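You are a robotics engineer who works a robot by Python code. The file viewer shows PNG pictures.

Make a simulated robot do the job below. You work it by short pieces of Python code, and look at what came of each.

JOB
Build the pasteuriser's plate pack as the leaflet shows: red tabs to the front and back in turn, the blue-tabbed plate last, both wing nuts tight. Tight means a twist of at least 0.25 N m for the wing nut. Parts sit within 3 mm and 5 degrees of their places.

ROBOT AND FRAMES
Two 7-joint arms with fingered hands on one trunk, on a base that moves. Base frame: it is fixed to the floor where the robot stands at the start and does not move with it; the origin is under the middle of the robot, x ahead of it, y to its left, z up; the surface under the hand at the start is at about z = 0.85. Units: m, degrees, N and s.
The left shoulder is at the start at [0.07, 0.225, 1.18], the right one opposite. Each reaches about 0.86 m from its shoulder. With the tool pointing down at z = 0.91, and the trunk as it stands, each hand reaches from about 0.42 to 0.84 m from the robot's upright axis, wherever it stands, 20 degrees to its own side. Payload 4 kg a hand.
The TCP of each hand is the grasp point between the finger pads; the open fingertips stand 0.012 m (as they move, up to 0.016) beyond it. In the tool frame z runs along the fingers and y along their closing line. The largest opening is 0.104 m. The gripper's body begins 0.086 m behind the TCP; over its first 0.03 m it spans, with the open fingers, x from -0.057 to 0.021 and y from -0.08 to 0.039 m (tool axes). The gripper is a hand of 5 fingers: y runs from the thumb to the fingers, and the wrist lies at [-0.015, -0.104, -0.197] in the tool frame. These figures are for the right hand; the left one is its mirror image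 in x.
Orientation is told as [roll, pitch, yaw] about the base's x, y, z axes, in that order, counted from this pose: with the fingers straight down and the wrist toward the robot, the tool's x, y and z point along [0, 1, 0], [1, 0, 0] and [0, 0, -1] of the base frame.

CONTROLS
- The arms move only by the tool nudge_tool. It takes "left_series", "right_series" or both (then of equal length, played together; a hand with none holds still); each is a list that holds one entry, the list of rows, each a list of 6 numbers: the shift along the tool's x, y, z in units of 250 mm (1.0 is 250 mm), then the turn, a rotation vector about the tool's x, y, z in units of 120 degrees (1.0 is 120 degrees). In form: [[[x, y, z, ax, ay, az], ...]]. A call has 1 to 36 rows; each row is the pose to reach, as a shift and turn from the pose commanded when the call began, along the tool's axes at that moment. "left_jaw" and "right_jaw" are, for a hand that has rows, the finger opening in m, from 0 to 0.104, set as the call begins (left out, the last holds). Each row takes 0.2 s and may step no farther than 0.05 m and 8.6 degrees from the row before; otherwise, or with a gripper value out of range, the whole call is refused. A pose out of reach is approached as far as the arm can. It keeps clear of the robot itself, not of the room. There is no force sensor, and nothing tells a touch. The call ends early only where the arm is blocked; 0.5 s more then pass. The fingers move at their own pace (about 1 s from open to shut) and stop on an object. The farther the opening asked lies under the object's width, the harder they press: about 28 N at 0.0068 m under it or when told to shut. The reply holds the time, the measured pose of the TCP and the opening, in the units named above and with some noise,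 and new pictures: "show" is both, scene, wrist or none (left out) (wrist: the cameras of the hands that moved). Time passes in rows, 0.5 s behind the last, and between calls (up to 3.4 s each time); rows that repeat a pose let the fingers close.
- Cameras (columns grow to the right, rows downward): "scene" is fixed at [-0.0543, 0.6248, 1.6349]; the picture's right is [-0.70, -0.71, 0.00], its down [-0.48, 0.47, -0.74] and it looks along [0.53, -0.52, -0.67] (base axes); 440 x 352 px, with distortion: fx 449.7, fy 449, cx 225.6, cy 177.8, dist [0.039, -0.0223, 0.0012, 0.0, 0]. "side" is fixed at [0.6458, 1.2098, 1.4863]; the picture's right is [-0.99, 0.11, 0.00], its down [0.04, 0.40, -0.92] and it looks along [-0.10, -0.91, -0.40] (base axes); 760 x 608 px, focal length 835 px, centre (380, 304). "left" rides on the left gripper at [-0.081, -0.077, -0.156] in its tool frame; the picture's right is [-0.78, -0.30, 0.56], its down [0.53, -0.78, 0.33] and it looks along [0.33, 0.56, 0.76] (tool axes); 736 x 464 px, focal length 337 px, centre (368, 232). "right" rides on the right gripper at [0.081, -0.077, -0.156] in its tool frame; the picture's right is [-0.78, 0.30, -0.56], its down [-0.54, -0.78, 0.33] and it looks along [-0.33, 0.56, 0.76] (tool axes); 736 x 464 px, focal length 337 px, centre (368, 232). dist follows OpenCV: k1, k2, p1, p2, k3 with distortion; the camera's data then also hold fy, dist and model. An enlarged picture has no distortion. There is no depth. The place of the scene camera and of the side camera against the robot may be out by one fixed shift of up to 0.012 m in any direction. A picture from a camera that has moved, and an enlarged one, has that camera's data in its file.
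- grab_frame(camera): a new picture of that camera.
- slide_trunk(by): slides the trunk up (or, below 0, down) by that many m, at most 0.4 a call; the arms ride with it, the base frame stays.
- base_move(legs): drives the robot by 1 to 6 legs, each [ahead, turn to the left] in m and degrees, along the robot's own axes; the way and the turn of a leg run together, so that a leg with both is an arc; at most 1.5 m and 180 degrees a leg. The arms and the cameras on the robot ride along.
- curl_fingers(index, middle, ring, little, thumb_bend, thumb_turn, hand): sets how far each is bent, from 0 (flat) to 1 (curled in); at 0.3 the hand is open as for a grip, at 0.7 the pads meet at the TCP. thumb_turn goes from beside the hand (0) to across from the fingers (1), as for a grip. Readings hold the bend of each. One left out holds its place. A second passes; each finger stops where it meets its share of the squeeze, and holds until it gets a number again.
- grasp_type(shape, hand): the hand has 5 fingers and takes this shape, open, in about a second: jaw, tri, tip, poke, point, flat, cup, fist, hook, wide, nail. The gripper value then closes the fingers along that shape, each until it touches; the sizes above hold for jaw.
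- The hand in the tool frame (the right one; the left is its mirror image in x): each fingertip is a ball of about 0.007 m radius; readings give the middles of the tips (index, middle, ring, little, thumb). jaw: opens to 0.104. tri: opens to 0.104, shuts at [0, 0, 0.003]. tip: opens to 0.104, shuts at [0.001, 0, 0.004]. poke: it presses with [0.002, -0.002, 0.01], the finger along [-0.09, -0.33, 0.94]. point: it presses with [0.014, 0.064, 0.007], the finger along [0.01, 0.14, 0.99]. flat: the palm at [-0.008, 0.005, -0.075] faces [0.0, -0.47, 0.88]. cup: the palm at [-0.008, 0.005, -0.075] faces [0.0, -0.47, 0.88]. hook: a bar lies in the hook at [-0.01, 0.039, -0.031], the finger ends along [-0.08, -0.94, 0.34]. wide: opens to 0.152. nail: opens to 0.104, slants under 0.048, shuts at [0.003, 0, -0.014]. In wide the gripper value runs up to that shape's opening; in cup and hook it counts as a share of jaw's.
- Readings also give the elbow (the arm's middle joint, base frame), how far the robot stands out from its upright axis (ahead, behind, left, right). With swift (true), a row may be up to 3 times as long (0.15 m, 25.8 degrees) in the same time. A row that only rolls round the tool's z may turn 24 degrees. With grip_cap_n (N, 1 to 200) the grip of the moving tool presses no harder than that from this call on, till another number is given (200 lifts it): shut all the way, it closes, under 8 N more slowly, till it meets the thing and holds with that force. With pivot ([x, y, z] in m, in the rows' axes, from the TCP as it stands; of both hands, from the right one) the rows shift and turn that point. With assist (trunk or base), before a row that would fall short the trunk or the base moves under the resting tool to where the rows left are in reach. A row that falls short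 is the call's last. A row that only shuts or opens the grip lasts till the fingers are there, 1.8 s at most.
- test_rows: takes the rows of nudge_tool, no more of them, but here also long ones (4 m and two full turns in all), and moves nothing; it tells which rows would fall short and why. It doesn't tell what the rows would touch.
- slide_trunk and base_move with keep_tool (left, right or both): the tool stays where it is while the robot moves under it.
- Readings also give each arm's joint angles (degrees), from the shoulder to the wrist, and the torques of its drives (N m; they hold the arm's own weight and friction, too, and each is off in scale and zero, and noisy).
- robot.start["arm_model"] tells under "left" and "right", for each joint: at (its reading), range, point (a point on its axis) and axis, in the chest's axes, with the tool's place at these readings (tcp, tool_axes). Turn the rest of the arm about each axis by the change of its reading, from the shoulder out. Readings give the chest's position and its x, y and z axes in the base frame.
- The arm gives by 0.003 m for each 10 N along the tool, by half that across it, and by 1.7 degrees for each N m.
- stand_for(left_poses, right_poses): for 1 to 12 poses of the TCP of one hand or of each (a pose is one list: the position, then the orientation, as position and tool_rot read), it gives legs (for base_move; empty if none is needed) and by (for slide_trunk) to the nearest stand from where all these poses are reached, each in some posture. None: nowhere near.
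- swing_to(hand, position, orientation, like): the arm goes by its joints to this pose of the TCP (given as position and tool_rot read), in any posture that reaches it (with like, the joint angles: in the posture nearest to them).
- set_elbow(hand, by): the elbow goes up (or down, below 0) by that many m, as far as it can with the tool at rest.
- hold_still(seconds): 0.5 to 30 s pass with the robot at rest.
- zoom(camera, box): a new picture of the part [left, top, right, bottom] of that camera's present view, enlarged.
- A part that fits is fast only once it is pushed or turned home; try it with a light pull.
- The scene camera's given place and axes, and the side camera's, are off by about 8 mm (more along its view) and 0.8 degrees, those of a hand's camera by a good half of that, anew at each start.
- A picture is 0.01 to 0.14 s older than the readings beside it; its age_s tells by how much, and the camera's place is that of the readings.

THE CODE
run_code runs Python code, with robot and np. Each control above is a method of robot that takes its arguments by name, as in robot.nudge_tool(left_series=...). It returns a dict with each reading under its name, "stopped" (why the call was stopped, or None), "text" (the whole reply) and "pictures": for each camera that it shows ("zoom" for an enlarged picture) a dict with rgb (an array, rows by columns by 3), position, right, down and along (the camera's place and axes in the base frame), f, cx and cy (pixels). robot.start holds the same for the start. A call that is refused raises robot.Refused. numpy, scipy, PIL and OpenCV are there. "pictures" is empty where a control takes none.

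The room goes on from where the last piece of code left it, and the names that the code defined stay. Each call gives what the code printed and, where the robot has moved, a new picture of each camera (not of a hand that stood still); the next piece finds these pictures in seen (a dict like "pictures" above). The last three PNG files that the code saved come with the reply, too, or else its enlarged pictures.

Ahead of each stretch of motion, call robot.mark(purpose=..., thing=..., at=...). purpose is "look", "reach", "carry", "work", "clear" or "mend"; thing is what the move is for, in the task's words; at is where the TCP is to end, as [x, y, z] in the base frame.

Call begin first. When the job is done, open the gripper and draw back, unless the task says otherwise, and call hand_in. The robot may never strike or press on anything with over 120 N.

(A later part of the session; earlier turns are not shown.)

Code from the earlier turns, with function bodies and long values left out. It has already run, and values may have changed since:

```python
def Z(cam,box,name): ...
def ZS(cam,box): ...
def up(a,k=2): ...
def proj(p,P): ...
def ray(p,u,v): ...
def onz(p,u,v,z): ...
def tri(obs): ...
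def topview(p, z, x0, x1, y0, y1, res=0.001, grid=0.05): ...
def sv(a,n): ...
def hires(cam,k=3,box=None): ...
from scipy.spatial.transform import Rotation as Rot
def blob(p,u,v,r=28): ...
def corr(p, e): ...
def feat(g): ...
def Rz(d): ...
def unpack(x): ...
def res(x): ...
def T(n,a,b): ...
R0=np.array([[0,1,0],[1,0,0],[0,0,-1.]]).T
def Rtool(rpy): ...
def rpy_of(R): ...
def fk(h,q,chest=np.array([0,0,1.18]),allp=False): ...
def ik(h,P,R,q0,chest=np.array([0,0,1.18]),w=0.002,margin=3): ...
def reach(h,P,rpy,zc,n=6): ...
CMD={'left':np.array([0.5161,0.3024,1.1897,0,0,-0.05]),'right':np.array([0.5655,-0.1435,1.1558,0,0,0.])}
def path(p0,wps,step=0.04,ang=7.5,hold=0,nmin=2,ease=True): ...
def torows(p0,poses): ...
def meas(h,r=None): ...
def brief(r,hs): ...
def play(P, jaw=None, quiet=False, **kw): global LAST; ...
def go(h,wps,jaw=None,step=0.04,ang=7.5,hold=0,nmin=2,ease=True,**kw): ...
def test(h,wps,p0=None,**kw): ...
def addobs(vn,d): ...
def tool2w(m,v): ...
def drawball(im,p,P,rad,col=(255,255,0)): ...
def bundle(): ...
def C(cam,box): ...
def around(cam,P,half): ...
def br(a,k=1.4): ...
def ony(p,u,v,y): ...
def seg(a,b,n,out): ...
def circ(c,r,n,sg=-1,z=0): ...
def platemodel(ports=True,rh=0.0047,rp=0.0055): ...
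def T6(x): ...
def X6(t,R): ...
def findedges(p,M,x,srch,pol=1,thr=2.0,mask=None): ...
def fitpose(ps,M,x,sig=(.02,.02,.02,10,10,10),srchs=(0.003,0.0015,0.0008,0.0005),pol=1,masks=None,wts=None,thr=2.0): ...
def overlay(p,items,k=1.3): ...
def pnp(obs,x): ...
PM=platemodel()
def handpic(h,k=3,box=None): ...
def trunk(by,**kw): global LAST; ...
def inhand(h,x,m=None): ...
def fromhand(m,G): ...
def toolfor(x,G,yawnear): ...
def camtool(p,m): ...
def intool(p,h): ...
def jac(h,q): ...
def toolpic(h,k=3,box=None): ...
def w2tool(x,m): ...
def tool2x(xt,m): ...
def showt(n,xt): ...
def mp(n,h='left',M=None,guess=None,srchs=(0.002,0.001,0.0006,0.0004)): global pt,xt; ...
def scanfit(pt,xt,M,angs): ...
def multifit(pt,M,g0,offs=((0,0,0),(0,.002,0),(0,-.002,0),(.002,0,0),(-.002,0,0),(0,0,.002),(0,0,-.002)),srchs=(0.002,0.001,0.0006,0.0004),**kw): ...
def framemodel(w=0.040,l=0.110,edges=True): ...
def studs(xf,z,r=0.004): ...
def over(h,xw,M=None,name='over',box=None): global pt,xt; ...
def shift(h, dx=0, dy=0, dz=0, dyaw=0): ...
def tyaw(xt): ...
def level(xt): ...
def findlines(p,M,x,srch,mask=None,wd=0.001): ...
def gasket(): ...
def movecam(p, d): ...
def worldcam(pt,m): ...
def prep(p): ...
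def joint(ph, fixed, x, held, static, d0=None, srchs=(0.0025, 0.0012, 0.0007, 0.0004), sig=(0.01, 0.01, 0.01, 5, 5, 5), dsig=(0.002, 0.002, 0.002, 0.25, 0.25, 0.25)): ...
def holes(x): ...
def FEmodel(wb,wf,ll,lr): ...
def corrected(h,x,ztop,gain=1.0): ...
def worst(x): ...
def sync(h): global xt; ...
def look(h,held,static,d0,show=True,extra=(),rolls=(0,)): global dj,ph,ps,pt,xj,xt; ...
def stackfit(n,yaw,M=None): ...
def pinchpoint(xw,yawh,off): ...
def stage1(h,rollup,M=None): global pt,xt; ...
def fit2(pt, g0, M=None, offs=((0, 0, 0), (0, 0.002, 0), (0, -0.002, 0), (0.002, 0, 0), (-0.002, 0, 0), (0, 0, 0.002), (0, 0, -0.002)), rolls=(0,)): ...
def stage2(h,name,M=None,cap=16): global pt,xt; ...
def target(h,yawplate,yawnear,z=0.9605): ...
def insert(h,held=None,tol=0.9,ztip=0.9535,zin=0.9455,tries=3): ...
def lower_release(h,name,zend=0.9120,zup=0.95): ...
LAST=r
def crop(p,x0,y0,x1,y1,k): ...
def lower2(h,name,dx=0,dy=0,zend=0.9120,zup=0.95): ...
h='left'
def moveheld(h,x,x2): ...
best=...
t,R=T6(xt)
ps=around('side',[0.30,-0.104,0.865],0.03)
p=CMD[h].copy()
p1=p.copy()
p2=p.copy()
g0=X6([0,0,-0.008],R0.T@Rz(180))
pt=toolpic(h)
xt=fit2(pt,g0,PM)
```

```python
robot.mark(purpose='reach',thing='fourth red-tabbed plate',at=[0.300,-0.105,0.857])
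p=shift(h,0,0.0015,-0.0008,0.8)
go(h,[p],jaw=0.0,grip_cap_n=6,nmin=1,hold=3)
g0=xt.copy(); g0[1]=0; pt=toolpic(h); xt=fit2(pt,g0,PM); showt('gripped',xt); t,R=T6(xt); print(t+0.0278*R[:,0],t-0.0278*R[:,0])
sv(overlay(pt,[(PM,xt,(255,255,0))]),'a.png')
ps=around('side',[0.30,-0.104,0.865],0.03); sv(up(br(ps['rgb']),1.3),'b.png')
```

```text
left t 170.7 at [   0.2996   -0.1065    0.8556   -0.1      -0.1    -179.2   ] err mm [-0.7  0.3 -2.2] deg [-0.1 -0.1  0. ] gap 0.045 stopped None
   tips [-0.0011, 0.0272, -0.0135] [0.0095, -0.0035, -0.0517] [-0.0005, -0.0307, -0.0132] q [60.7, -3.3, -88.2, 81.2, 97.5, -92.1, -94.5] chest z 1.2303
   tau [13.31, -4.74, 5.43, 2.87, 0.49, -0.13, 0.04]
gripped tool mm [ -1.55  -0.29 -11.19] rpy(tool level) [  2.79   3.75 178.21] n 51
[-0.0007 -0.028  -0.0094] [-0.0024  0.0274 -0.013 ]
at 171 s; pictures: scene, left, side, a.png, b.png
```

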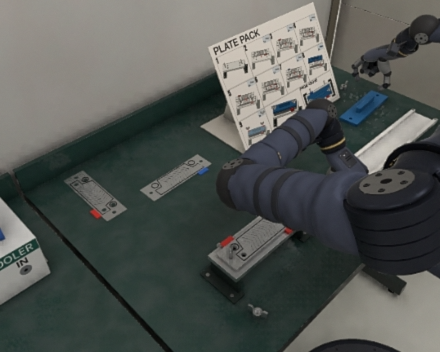

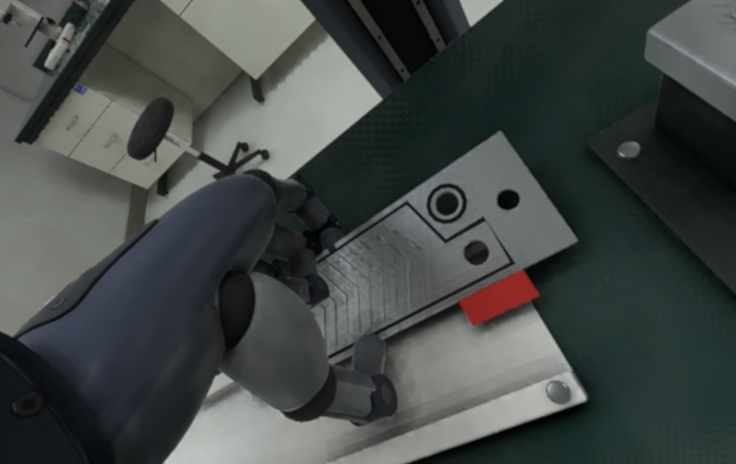

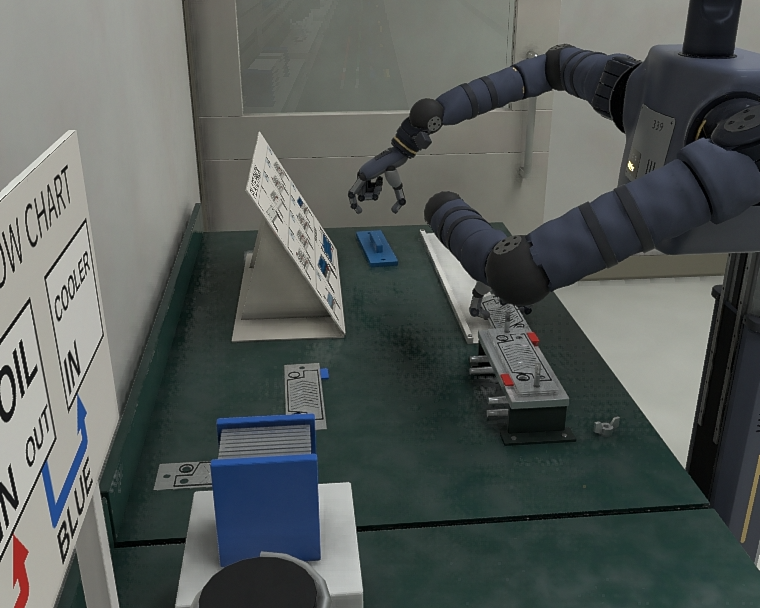

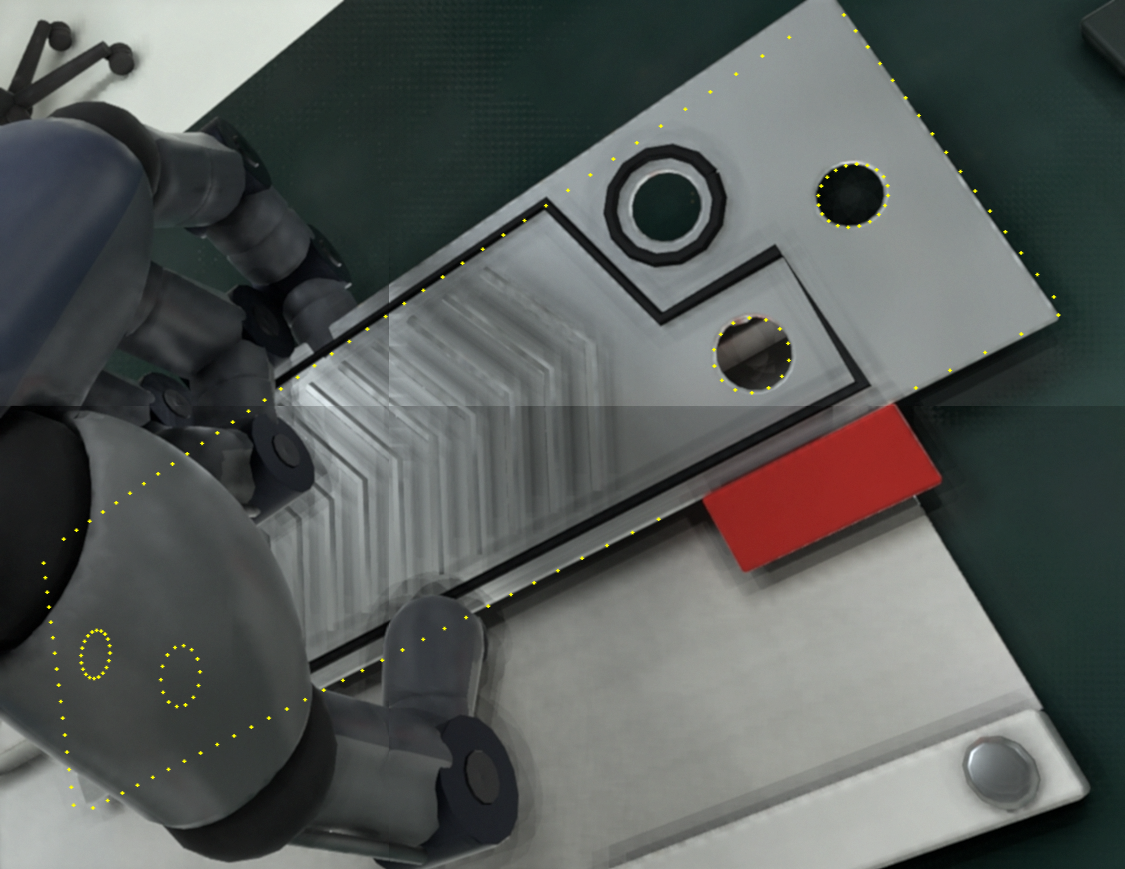

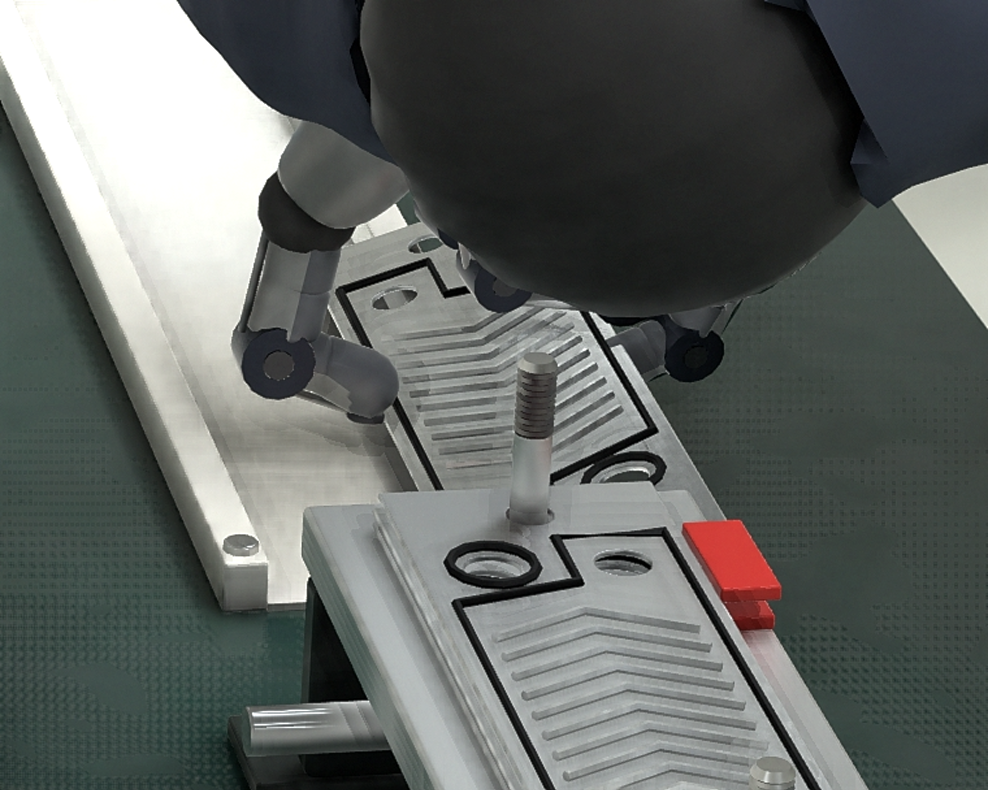

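```python
robot.mark(purpose='mend',thing='fourth red-tabbed plate',at=[0.301,-0.106,0.859])
p=CMD[h].copy(); p1=p.copy(); p1[2]-=0.001; p2=p.copy(); p2[2]=0.8602; p2[0]+=0.0008; p2[4]=-1.0
r=play({h:np.array([p1,p1,p,0.5*(p+p2),p2,p2])},{h:0.0595},grip_cap_n=6)
g0=X6([0,0,-0.0055],R0.T@Rz(180)); pt=toolpic(h); xt=fit2(pt,g0,PM); showt('on rail',xt); print(tool2x(xt,meas(h)))
sv(overlay(pt,[(PM,xt,(255,255,0))]),'a.png')
ps=around('side',[0.30,-0.104,0.865],0.03); sv(up(br(ps['rgb']),1.3),'b.png')
```

```text
left t 172.7 at [   0.3006   -0.1071    0.8588    0.       -1.1    -179.    ] err mm [-0.5 -0.3 -1.4] deg [ 0.  -0.1  0.2] gap 0.0598 stopped None
   tips [-0.0006, 0.0362, -0.0047] [0.0087, -0.0033, -0.0469] [-0.0001, -0.0373, -0.0064] q [60.7, -3.3, -87.7, 80.6, 98.4, -92.6, -95.0] chest z 1.2303
   tau [13.28, -5.41, 5.59, 2.34, 0.49, -0.19, -0.04]
on rail tool mm [-1.36  0.86 -4.38] rpy(tool level) [  0.07  -0.74 178.39] n 106
[ 0.2998 -0.1058  0.8632  0.042   0.3578 -0.6104]
at 173 s; pictures: scene, left, side, a.png, b.png
```

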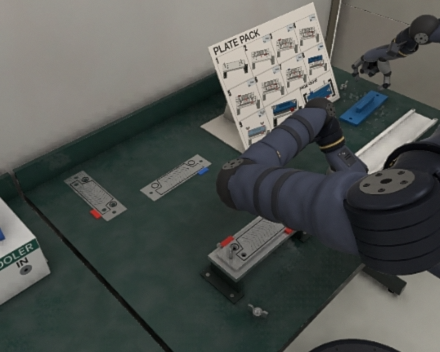

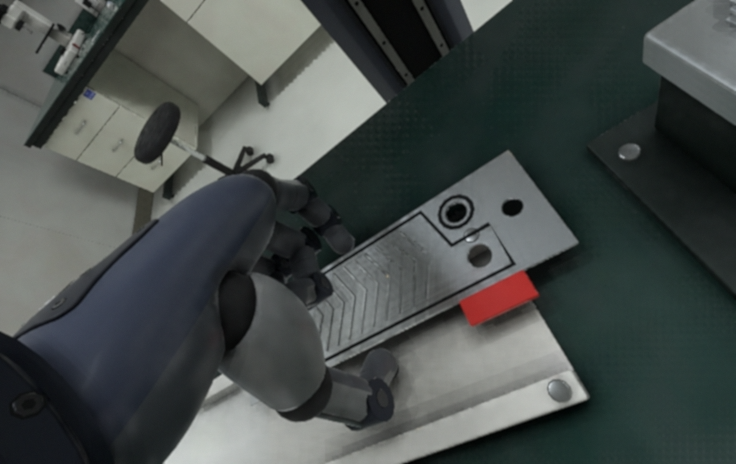

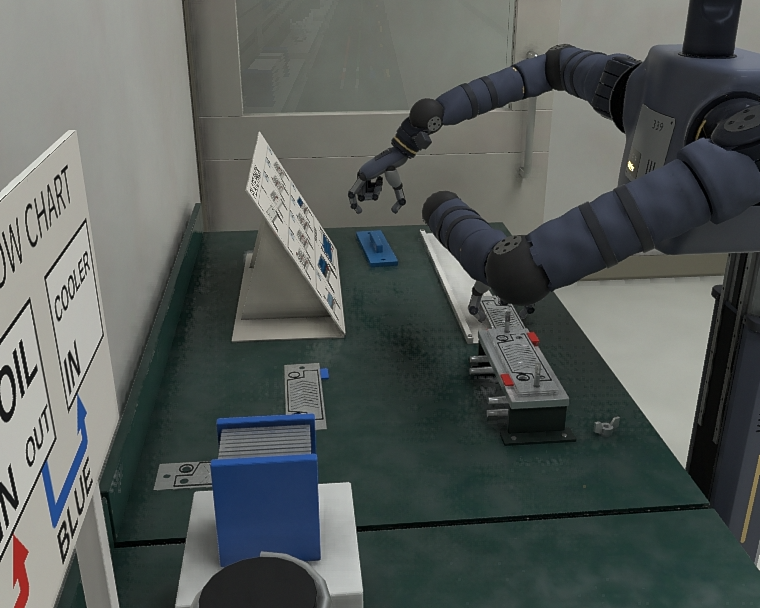

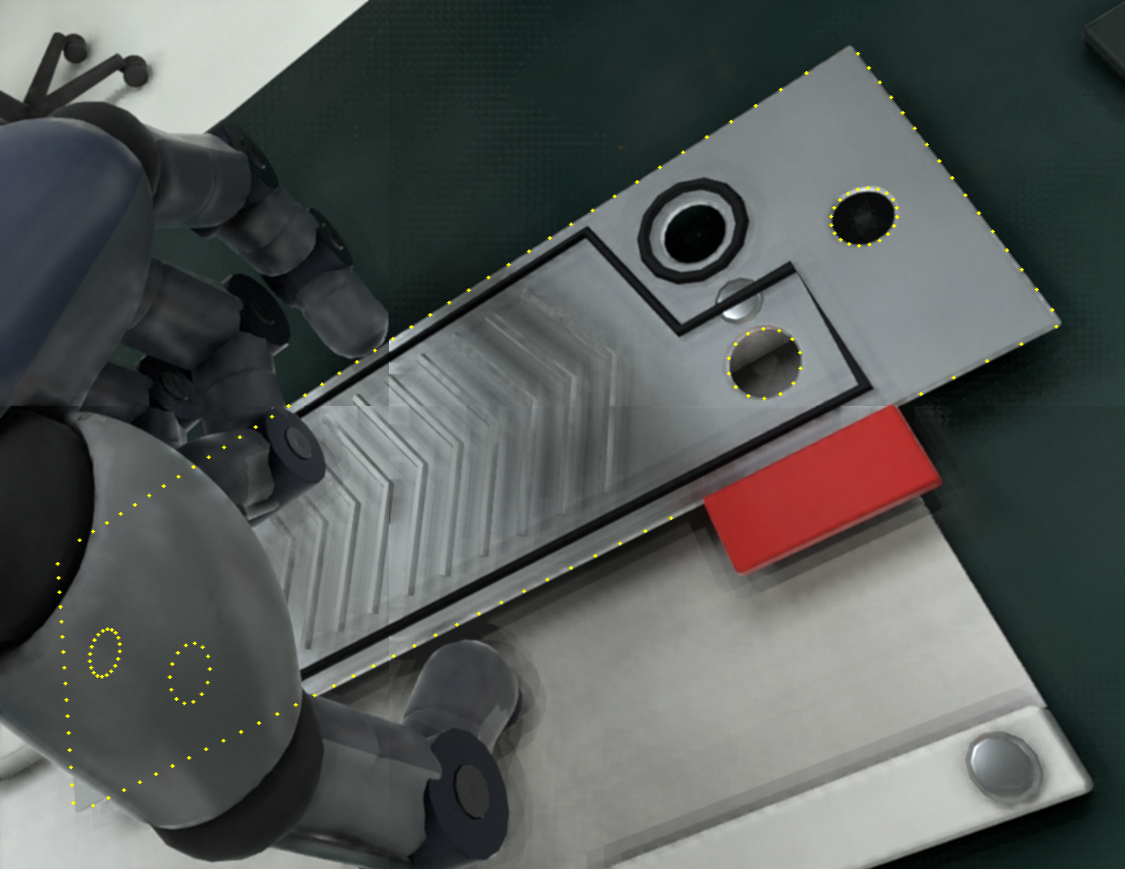

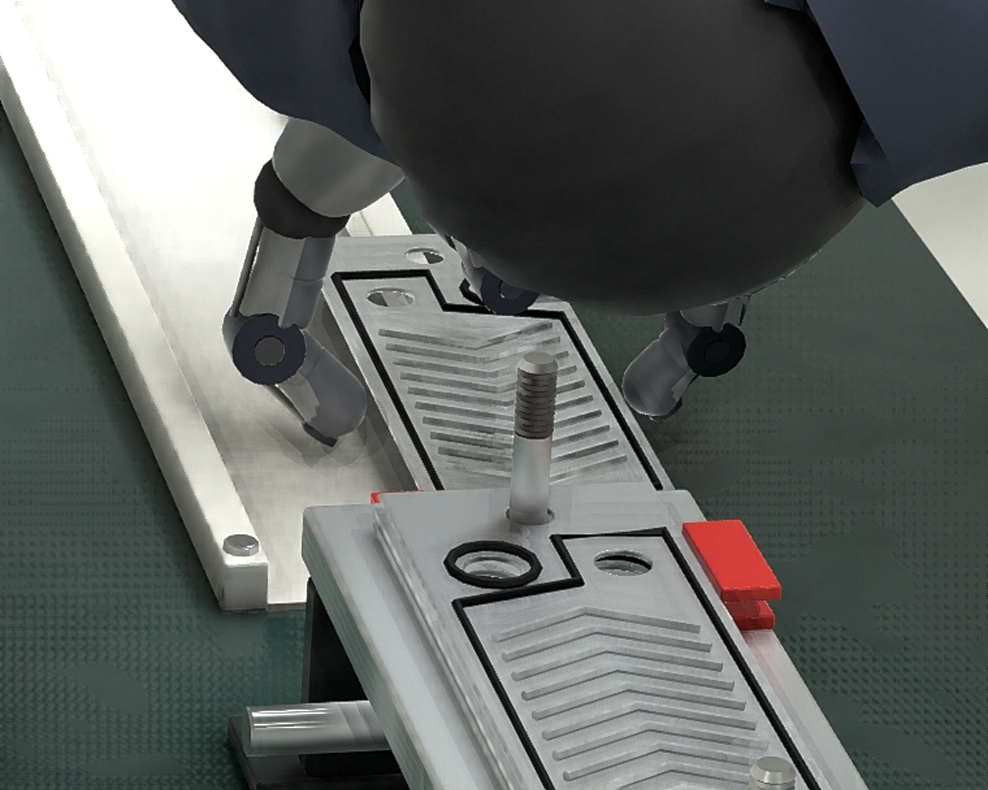

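```python
robot.mark(purpose='reach',thing='fourth red-tabbed plate',at=[0.300,-0.106,0.857])
p=shift(h,-0.001,0.0008,0.0020,-0.8)
go(h,[p],jaw=0.0,grip_cap_n=14,nmin=1,hold=2)
g0=xt.copy(); g0[:3]=[0,0,-0.007]; pt=toolpic(h); xt=fit2(pt,g0,PM); showt('gripped',xt); t,R=T6(xt); print(t+0.0278*R[:,0],t-0.0278*R[:,0])
sv(overlay(pt,[(PM,xt,(255,255,0))]),'a.png')
ps=around('side',[0.30,-0.104,0.865],0.03); sv(up(br(ps['rgb']),1.3),'b.png')
```

```text
left t 173.8 at [   0.2996   -0.1074    0.8555    0.       -1.1    -179.9   ] err mm [-0.7 -1.6 -2.7] deg [ 0.  -0.1  0.1] gap 0.0506 stopped None
   tips [-0.0016, 0.0324, -0.0122] [0.0089, -0.0049, -0.0512] [-0.0012, -0.0326, -0.0129] q [60.6, -3.5, -88.0, 80.2, 98.2, -92.8, -95.9] chest z 1.2302
   tau [13.13, -5.25, 5.57, 2.43, 0.5, -0.07, 0.0]
gripped tool mm [-2.1   0.61 -7.41] rpy(tool level) [  -0.11   -7.36 -179.99] n 105
[-0.0021 -0.027  -0.011 ] [-0.0021  0.0282 -0.0038]
at 174 s; pictures: scene, left, side, a.png, b.png
```

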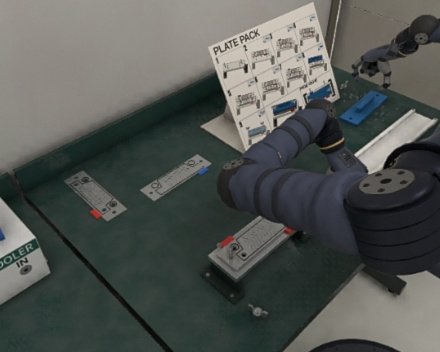

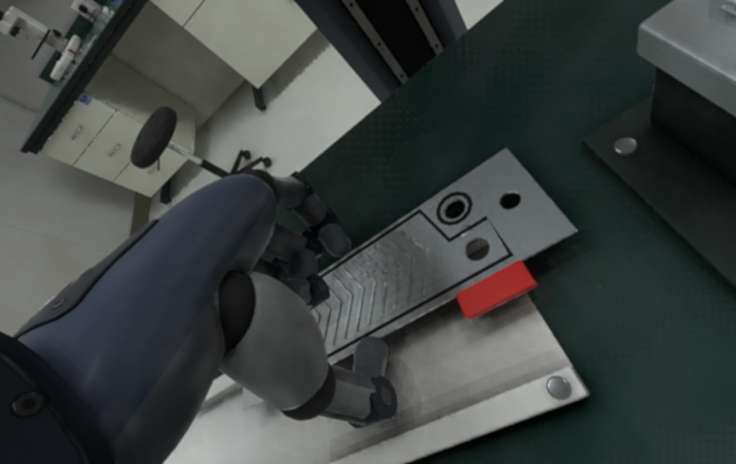

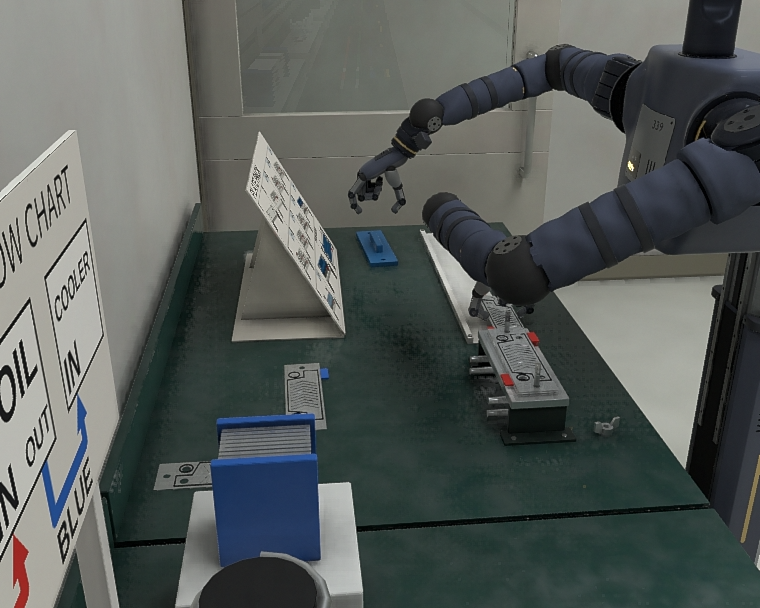

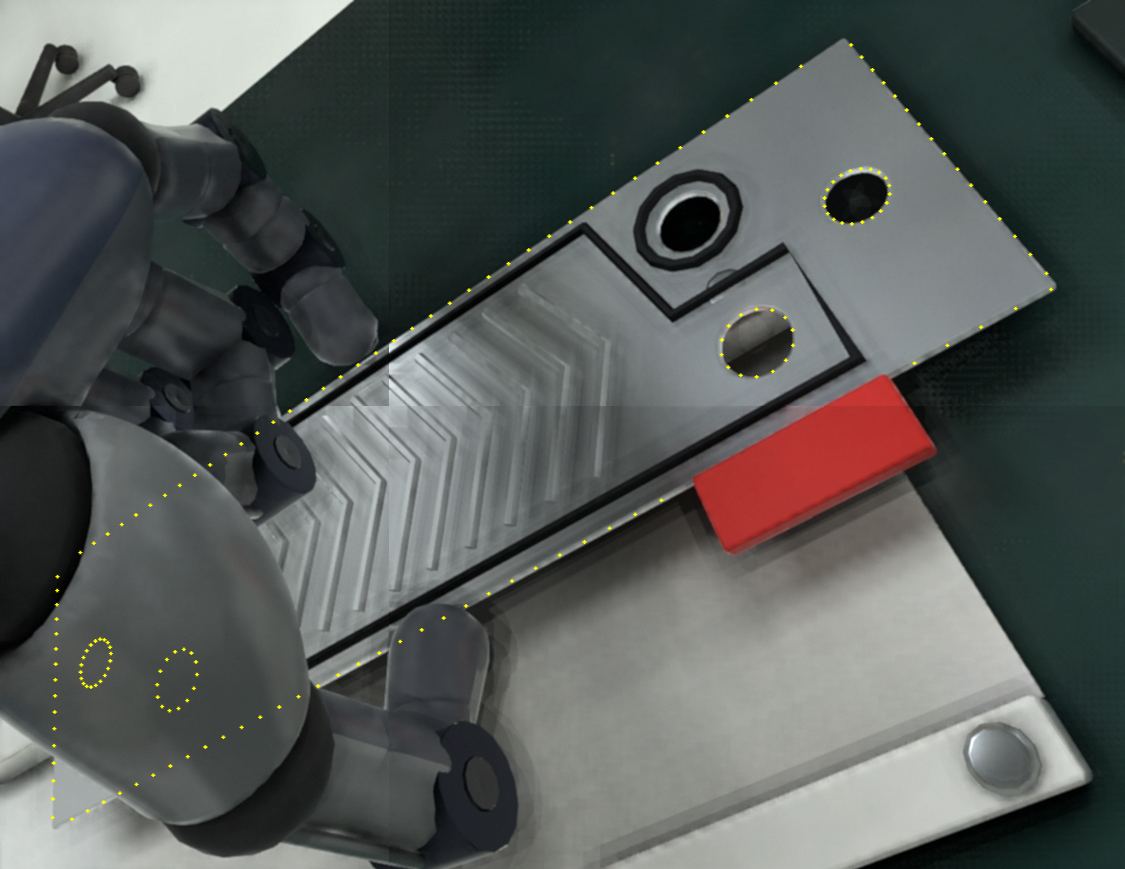

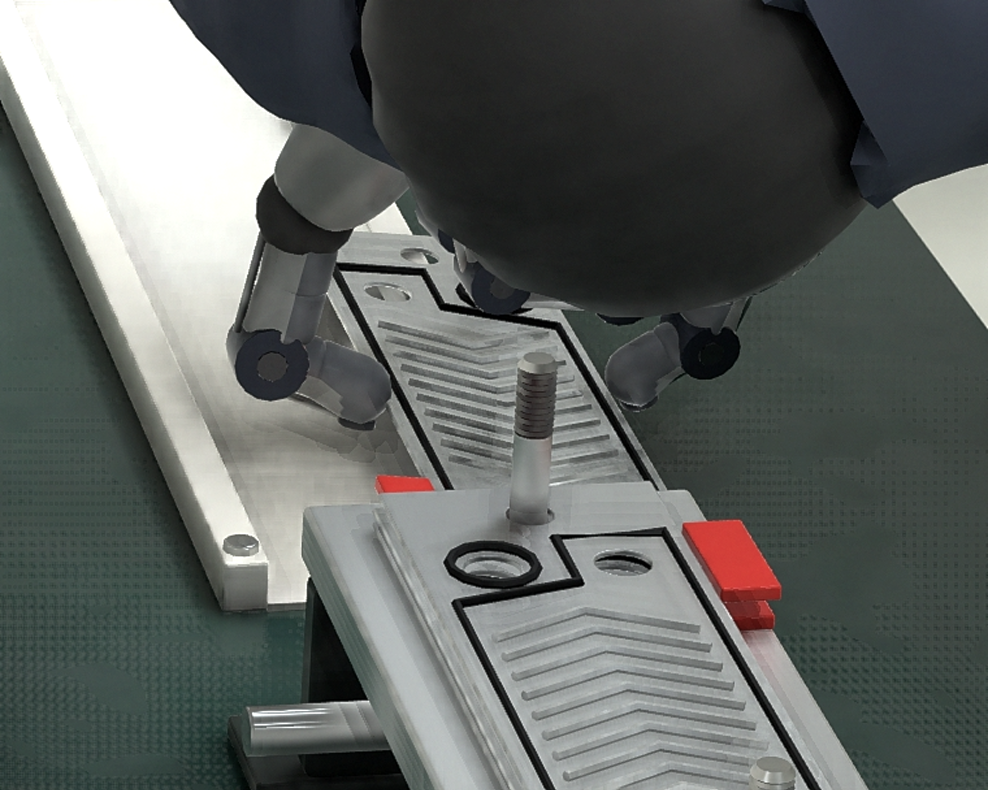

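```python
x=tool2x(xt,meas(h)); print(x)
piv=np.array([x[0]+0.033,x[1]])
def Ex(phi,z,pit): 
    c=piv-0.033*np.array([np.cos(np.radians(phi)),np.sin(np.radians(phi))]); return np.array([c[0]+0.003*phi/90,c[1],z,0,pit,phi])
W=[moveheld(h,x,Ex(3,0.8665,-2)),moveheld(h,x,Ex(30,0.8675,-1)),moveheld(h,x,Ex(60,0.8675,-1)),moveheld(h,x,Ex(82,0.8665,-0.5)),moveheld(h,x,Ex(90,0.8632,0))]
for i in range(1,len(W)): W[i][5]+=360*round((W[i-1][5]-W[i][5])/360)
print(np.array(W))
t=test(h,W,step=0.008,ang=7)
if 'short' not in t['text']:
    robot.mark(purpose='mend',thing='fourth red-tabbed plate, across both rails',at=[0.336,-0.138,0.856])
    go(h,W,step=0.008,ang=7,grip_cap_n=3)
    pt=toolpic(h); xt=fit2(pt,xt,PM); showt('across',xt); print(tool2x(xt,meas(h)))
    sv(overlay(pt,[(PM,xt,(255,255,0))]),'a.png')
```

```text
[ 0.2991 -0.1053  0.8629 -0.1108 -6.2607  0.1072]
[[   0.3      -0.1075    0.8618   -0.1032   -5.2609 -177.0936]
 [   0.3061   -0.1221    0.8628   -0.1015   -6.2609 -150.0938]
 [   0.32     -0.1335    0.8628   -0.1015   -6.2609 -120.0938]
 [   0.333    -0.137     0.8618   -0.1007   -6.7609  -98.0939]
 [   0.3379   -0.1371    0.8585   -0.0999   -7.2609  -90.094 ]]
16 every row is in reach
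left fingertips at the last pose, as now bent (base frame): [[0.337, -0.167, 0.873], [0.347, -0.126, 0.908], [0.363, -0.123, 0.915], [0.374, -0.121, 0.921], [0.337, -0.103, 0.866]]
left t 177.5 at [  0.3392  -0.1371   0.8568   0.1     -7.2    -90.    ] err mm [ 1.3 -0.  -1.7] deg [0.2 0.1 0.1] gap 0.0423 stopped None
   tips [-0.0005, 0.028, -0.0135] [0.009, -0.0039, -0.0534] [-0.0014, -0.0294, -0.014] q [46.8, 16.3, -80.1, 107.0, 54.2, -53.5, -7.2] chest z 1.231
   tau [11.47, -3.69, 5.36, 4.45, -0.21, 0.74, 0.05]
across tool mm [-3.09  1.98 -9.12] rpy(tool level) [  1.04  -8.15 179.11] n 35
[ 0.3361 -0.1379  0.8661  0.8257 -0.9514 89.1318]
at 181 s; pictures: scene, left, side, a.png
```

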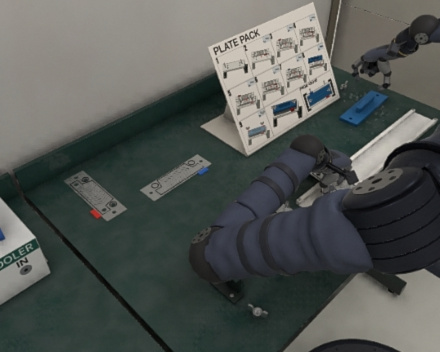

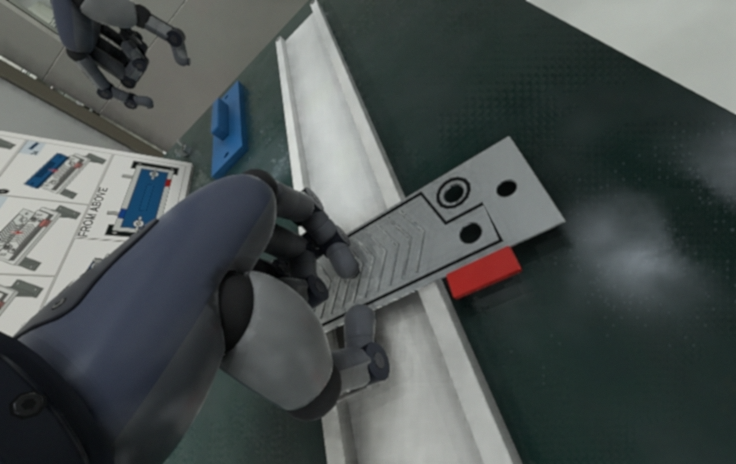

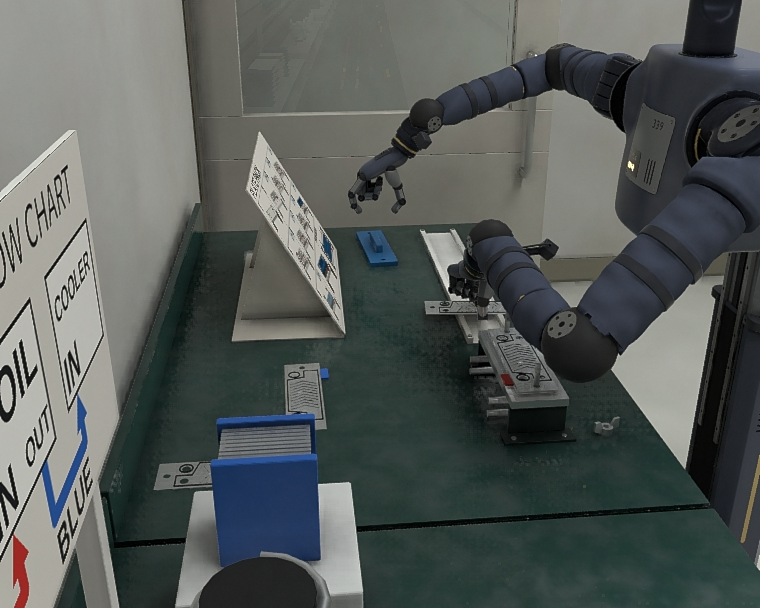

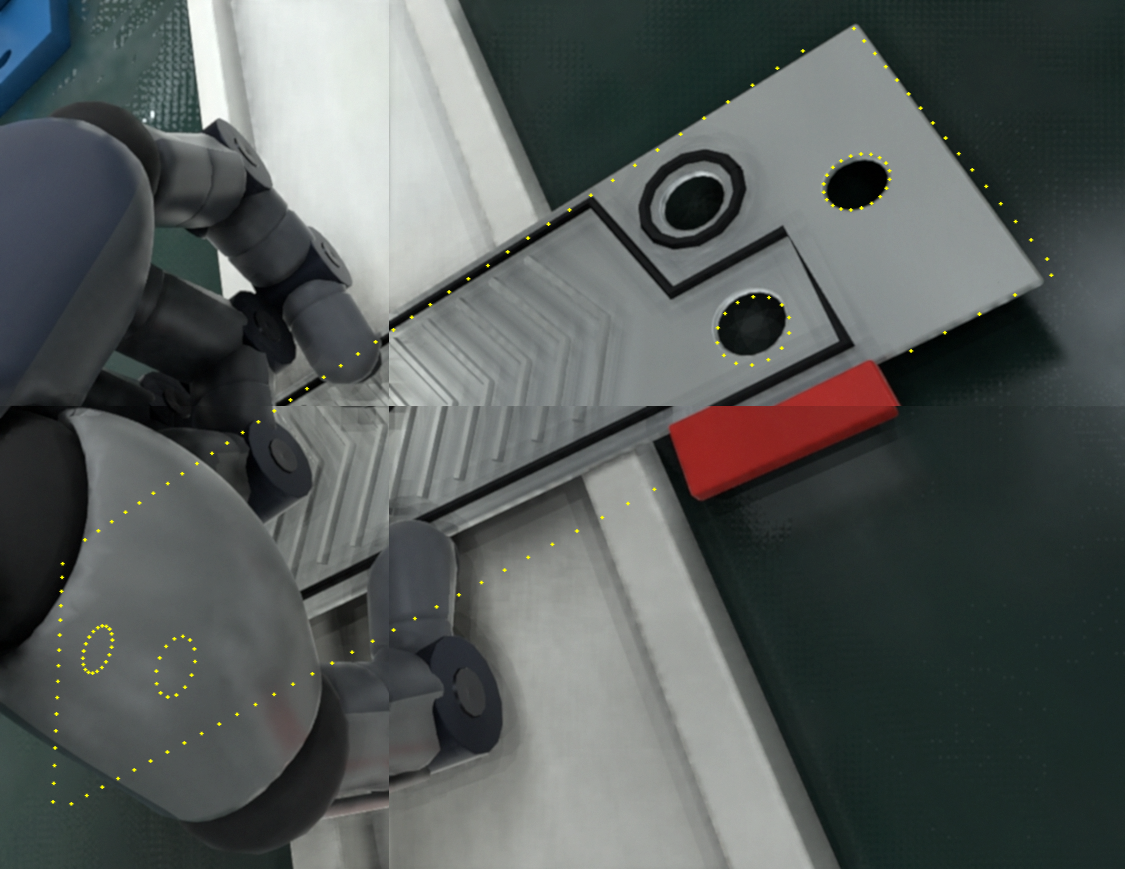

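```python
pt=toolpic(h); best=None
for dy in (-0.008,-0.012,-0.016,-0.02,-0.024):
  for dx in (-0.003,0.003):
    g=w2tool(np.array([0.336+dx,-0.1379+dy,0.8625,0,0,90]),meas(h)); y=fit2(pt,g,PM,offs=((0,0,0),(0,0,.002),(0,0,-.002)))
    if best is None or fitpose.n>best[0]: best=(fitpose.n,y)
fitpose.n,xt=best; showt('across',xt); xEw=tool2x(xt,meas(h)); print(xEw)
sv(overlay(pt,[(PM,xt,(255,255,0))]),'a.png')
ps=around('side',[0.336,-0.14,0.865],0.05); sv(up(br(ps['rgb']),1.3),'b.png')
```

```text
across tool mm [-4.99 15.99  2.06] rpy(tool level) [  -0.65   -3.73 -179.35] n 29
[ 0.3342 -0.1532  0.8568 -0.6668  3.4697 90.6592]
at 183 s; pictures: a.png, b.png
```

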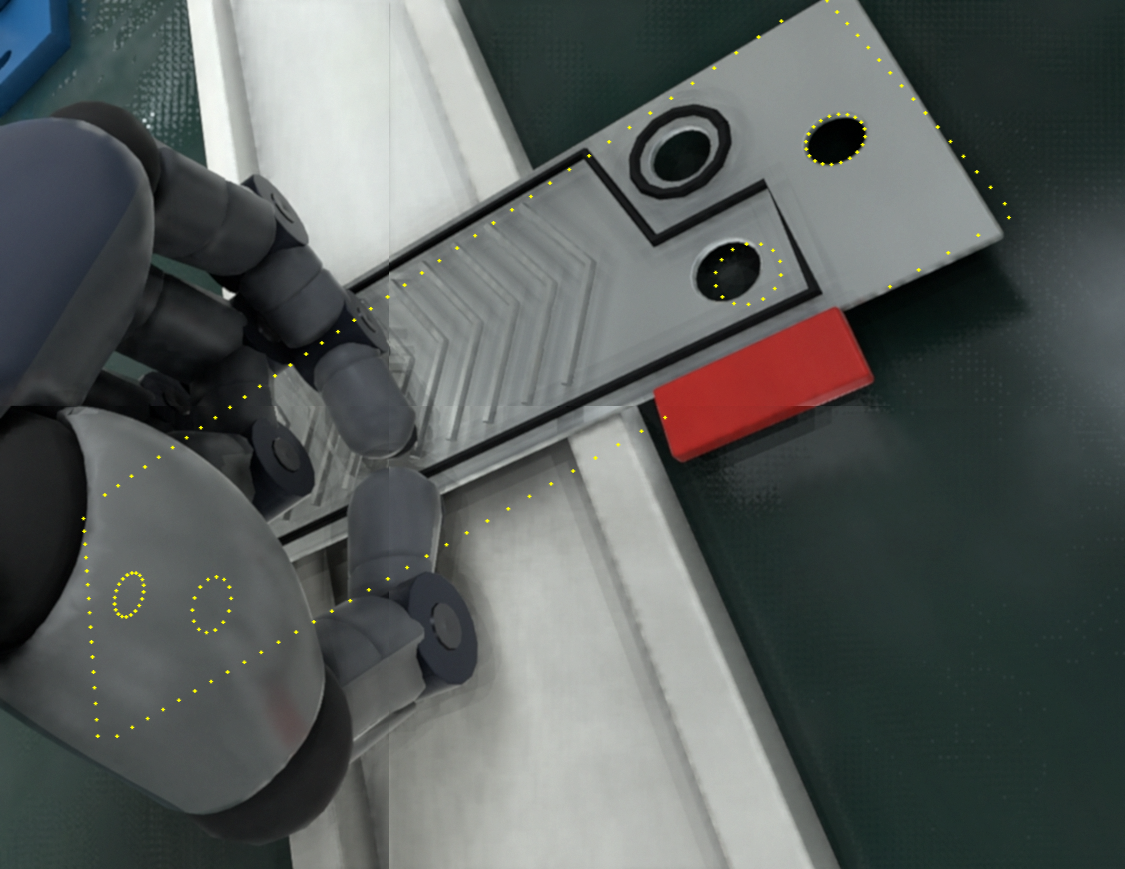

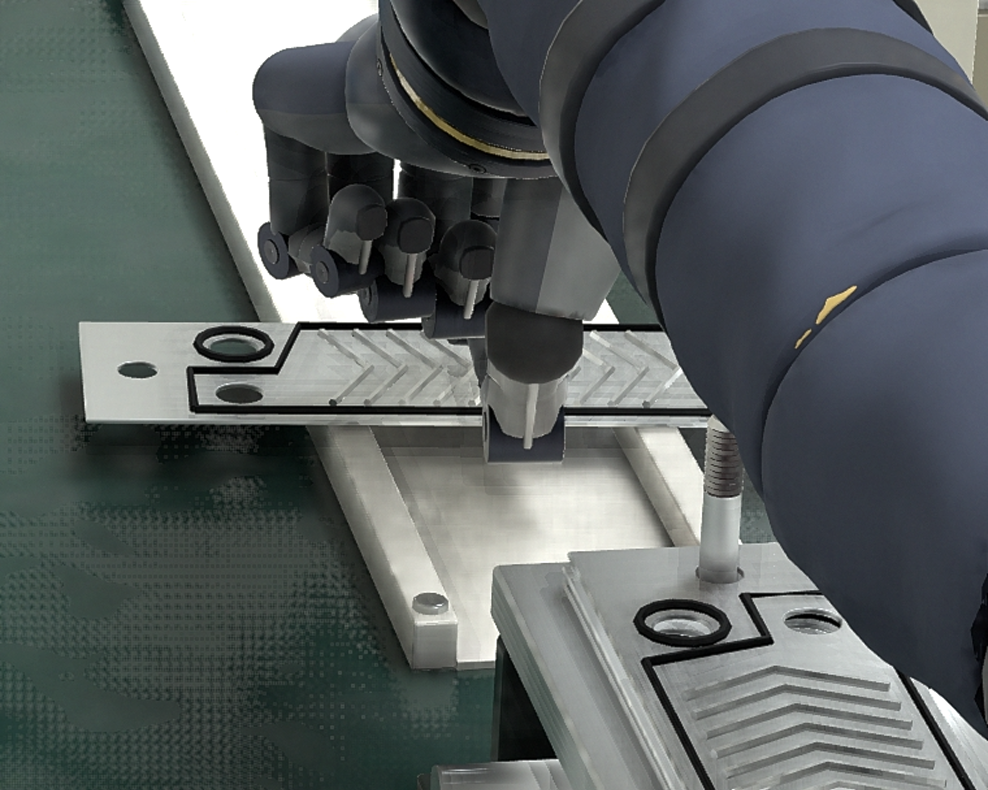

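```python
pt=toolpic(h); best=None
for dy in (-0.022,-0.026,-0.030):
  for dx in (-0.003,0.003):
   for yw in (88,92):
    g=w2tool(np.array([0.336+dx,-0.1379+dy,0.8615,0,0,yw]),meas(h)); y=fit2(pt,g,PM,offs=((0,0,0),(0,0,.002),(0,0,-.002)))
    if best is None or fitpose.n>best[0]: best=(fitpose.n,y)
fitpose.n,xt=best; showt('across',xt); xEw=tool2x(xt,meas(h)); print(xEw)
sv(overlay(pt,[(PM,xt,(255,255,0))]),'a.png')
if fitpose.n>80:
    robot.mark(purpose='reach',thing='fourth red-tabbed plate',at=[float(xEw[0]),float(xEw[1]),0.855])
    c=CMD[h].copy(); p1=c.copy(); p1[2]=0.869; p1[4]=-4
    p2=np.array([xEw[0]-0.001,xEw[1],0.872,0,0,xEw[5]-180])
    play({h:np.array([0.5*(c+p1),p1,p1+0.35*(p2-p1),p1+0.7*(p2-p1),p2,p2])},{h:0.061},grip_cap_n=200)
    pt=toolpic(h); xt=fit2(pt,w2tool(xEw,meas(h)),PM); showt('over',xt); print(tool2x(xt,meas(h)))
    sv(overlay(pt,[(PM,xt,(255,255,0))]),'a.png')
```

```text
across tool mm [-5.61 21.63 -4.59] rpy(tool level) [  2.05 -11.79 176.26] n 24
[ 0.3336 -0.158   0.8641  1.4836 -4.6077 86.3507]
at 183 s; pictures: a.png
```

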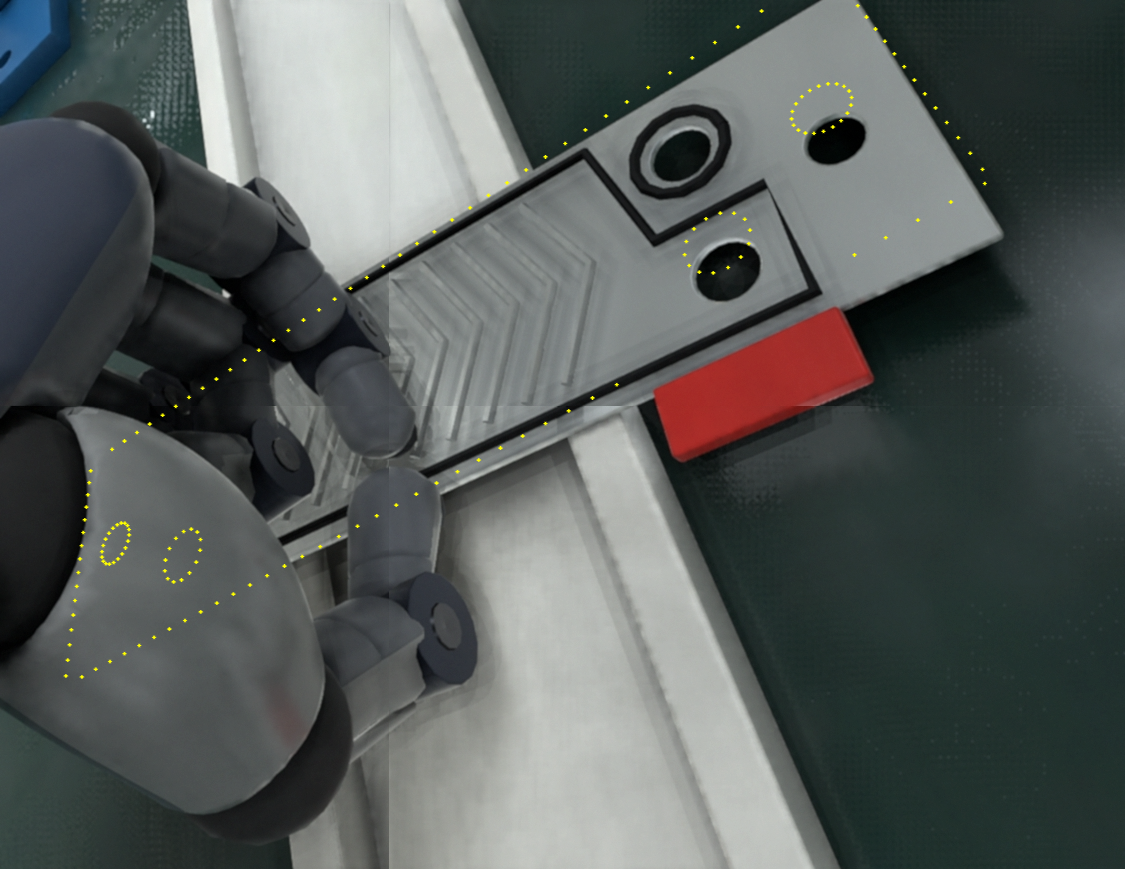

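```python
pw=worldcam(pt,meas(h)); a=onz(pw,836,140,0.8625); b=onz(pw,1002,236,0.8625); c_=onz(pw,442,492,0.8625); print(a,b,c_)
u=(b-c_)/np.linalg.norm(b-c_); yw=np.degrees(np.arctan2(u[1],u[0]))-90; yw%=360; cen=a-0.0853*u; print(cen,yw)
xt=fit2(pt,w2tool(np.array([*cen,0,0,yw]),meas(h)),PM); showt('across',xt); xEw=tool2x(xt,meas(h)); print(xEw)
sv(overlay(pt,[(PM,xt,(255,255,0))]),'a.png')
if fitpose.n>70:
    robot.mark(purpose='reach',thing='fourth red-tabbed plate',at=[float(xEw[0]),float(xEw[1]),0.855])
    c=CMD[h].copy(); p1=c.copy(); p1[2]=0.869; p1[4]=-4
    p2=np.array([xEw[0]-0.001,xEw[1],0.872,0,0,xEw[5]-180])
    play({h:np.array([0.5*(c+p1),p1,p1+0.35*(p2-p1),p1+0.7*(p2-p1),p2,p2])},{h:0.061},grip_cap_n=200)
    pt=toolpic(h); xt=fit2(pt,w2tool(xEw,meas(h)),PM); showt('over',xt); print(tool2x(xt,meas(h)))
    sv(overlay(pt,[(PM,xt,(255,255,0))]),'a.png')
```

```text
[ 0.2493 -0.1488  0.8625] [ 0.24   -0.1198  0.8625] [ 0.334  -0.1306  0.8625]
[ 0.334  -0.1585  0.8625] 83.50332235715729
across tool mm [-5.31 22.12 -2.91] rpy(tool level) [  1.34  -7.13 173.13] n 97
[ 0.3339 -0.1587  0.8625  0.3822  0.0048 83.2005]
left t 184.6 at [  0.3313  -0.1607   0.8703   0.2      0.     -96.6   ] err mm [-1.6 -2.  -1.7] deg [0.2 0.  0.2] gap 0.0612 stopped None
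   tips [-0.0005, 0.0374, -0.0051] [0.0081, -0.0041, -0.0473] [-0.0002, -0.0385, -0.0052] q [52.6, 8.0, -81.9, 101.8, 59.5, -62.0, -9.4] chest z 1.231
   tau [12.48, -3.99, 5.4, 3.65, -0.15, 0.63, 0.0]
over tool mm [ 1.   -1.37  7.72] rpy(tool level) [  0.21   0.46 179.96] n 94
[ 0.3325 -0.1595  0.8626  0.0051  0.4627 83.3629]
at 185 s; pictures: scene, left, side, a.png
```

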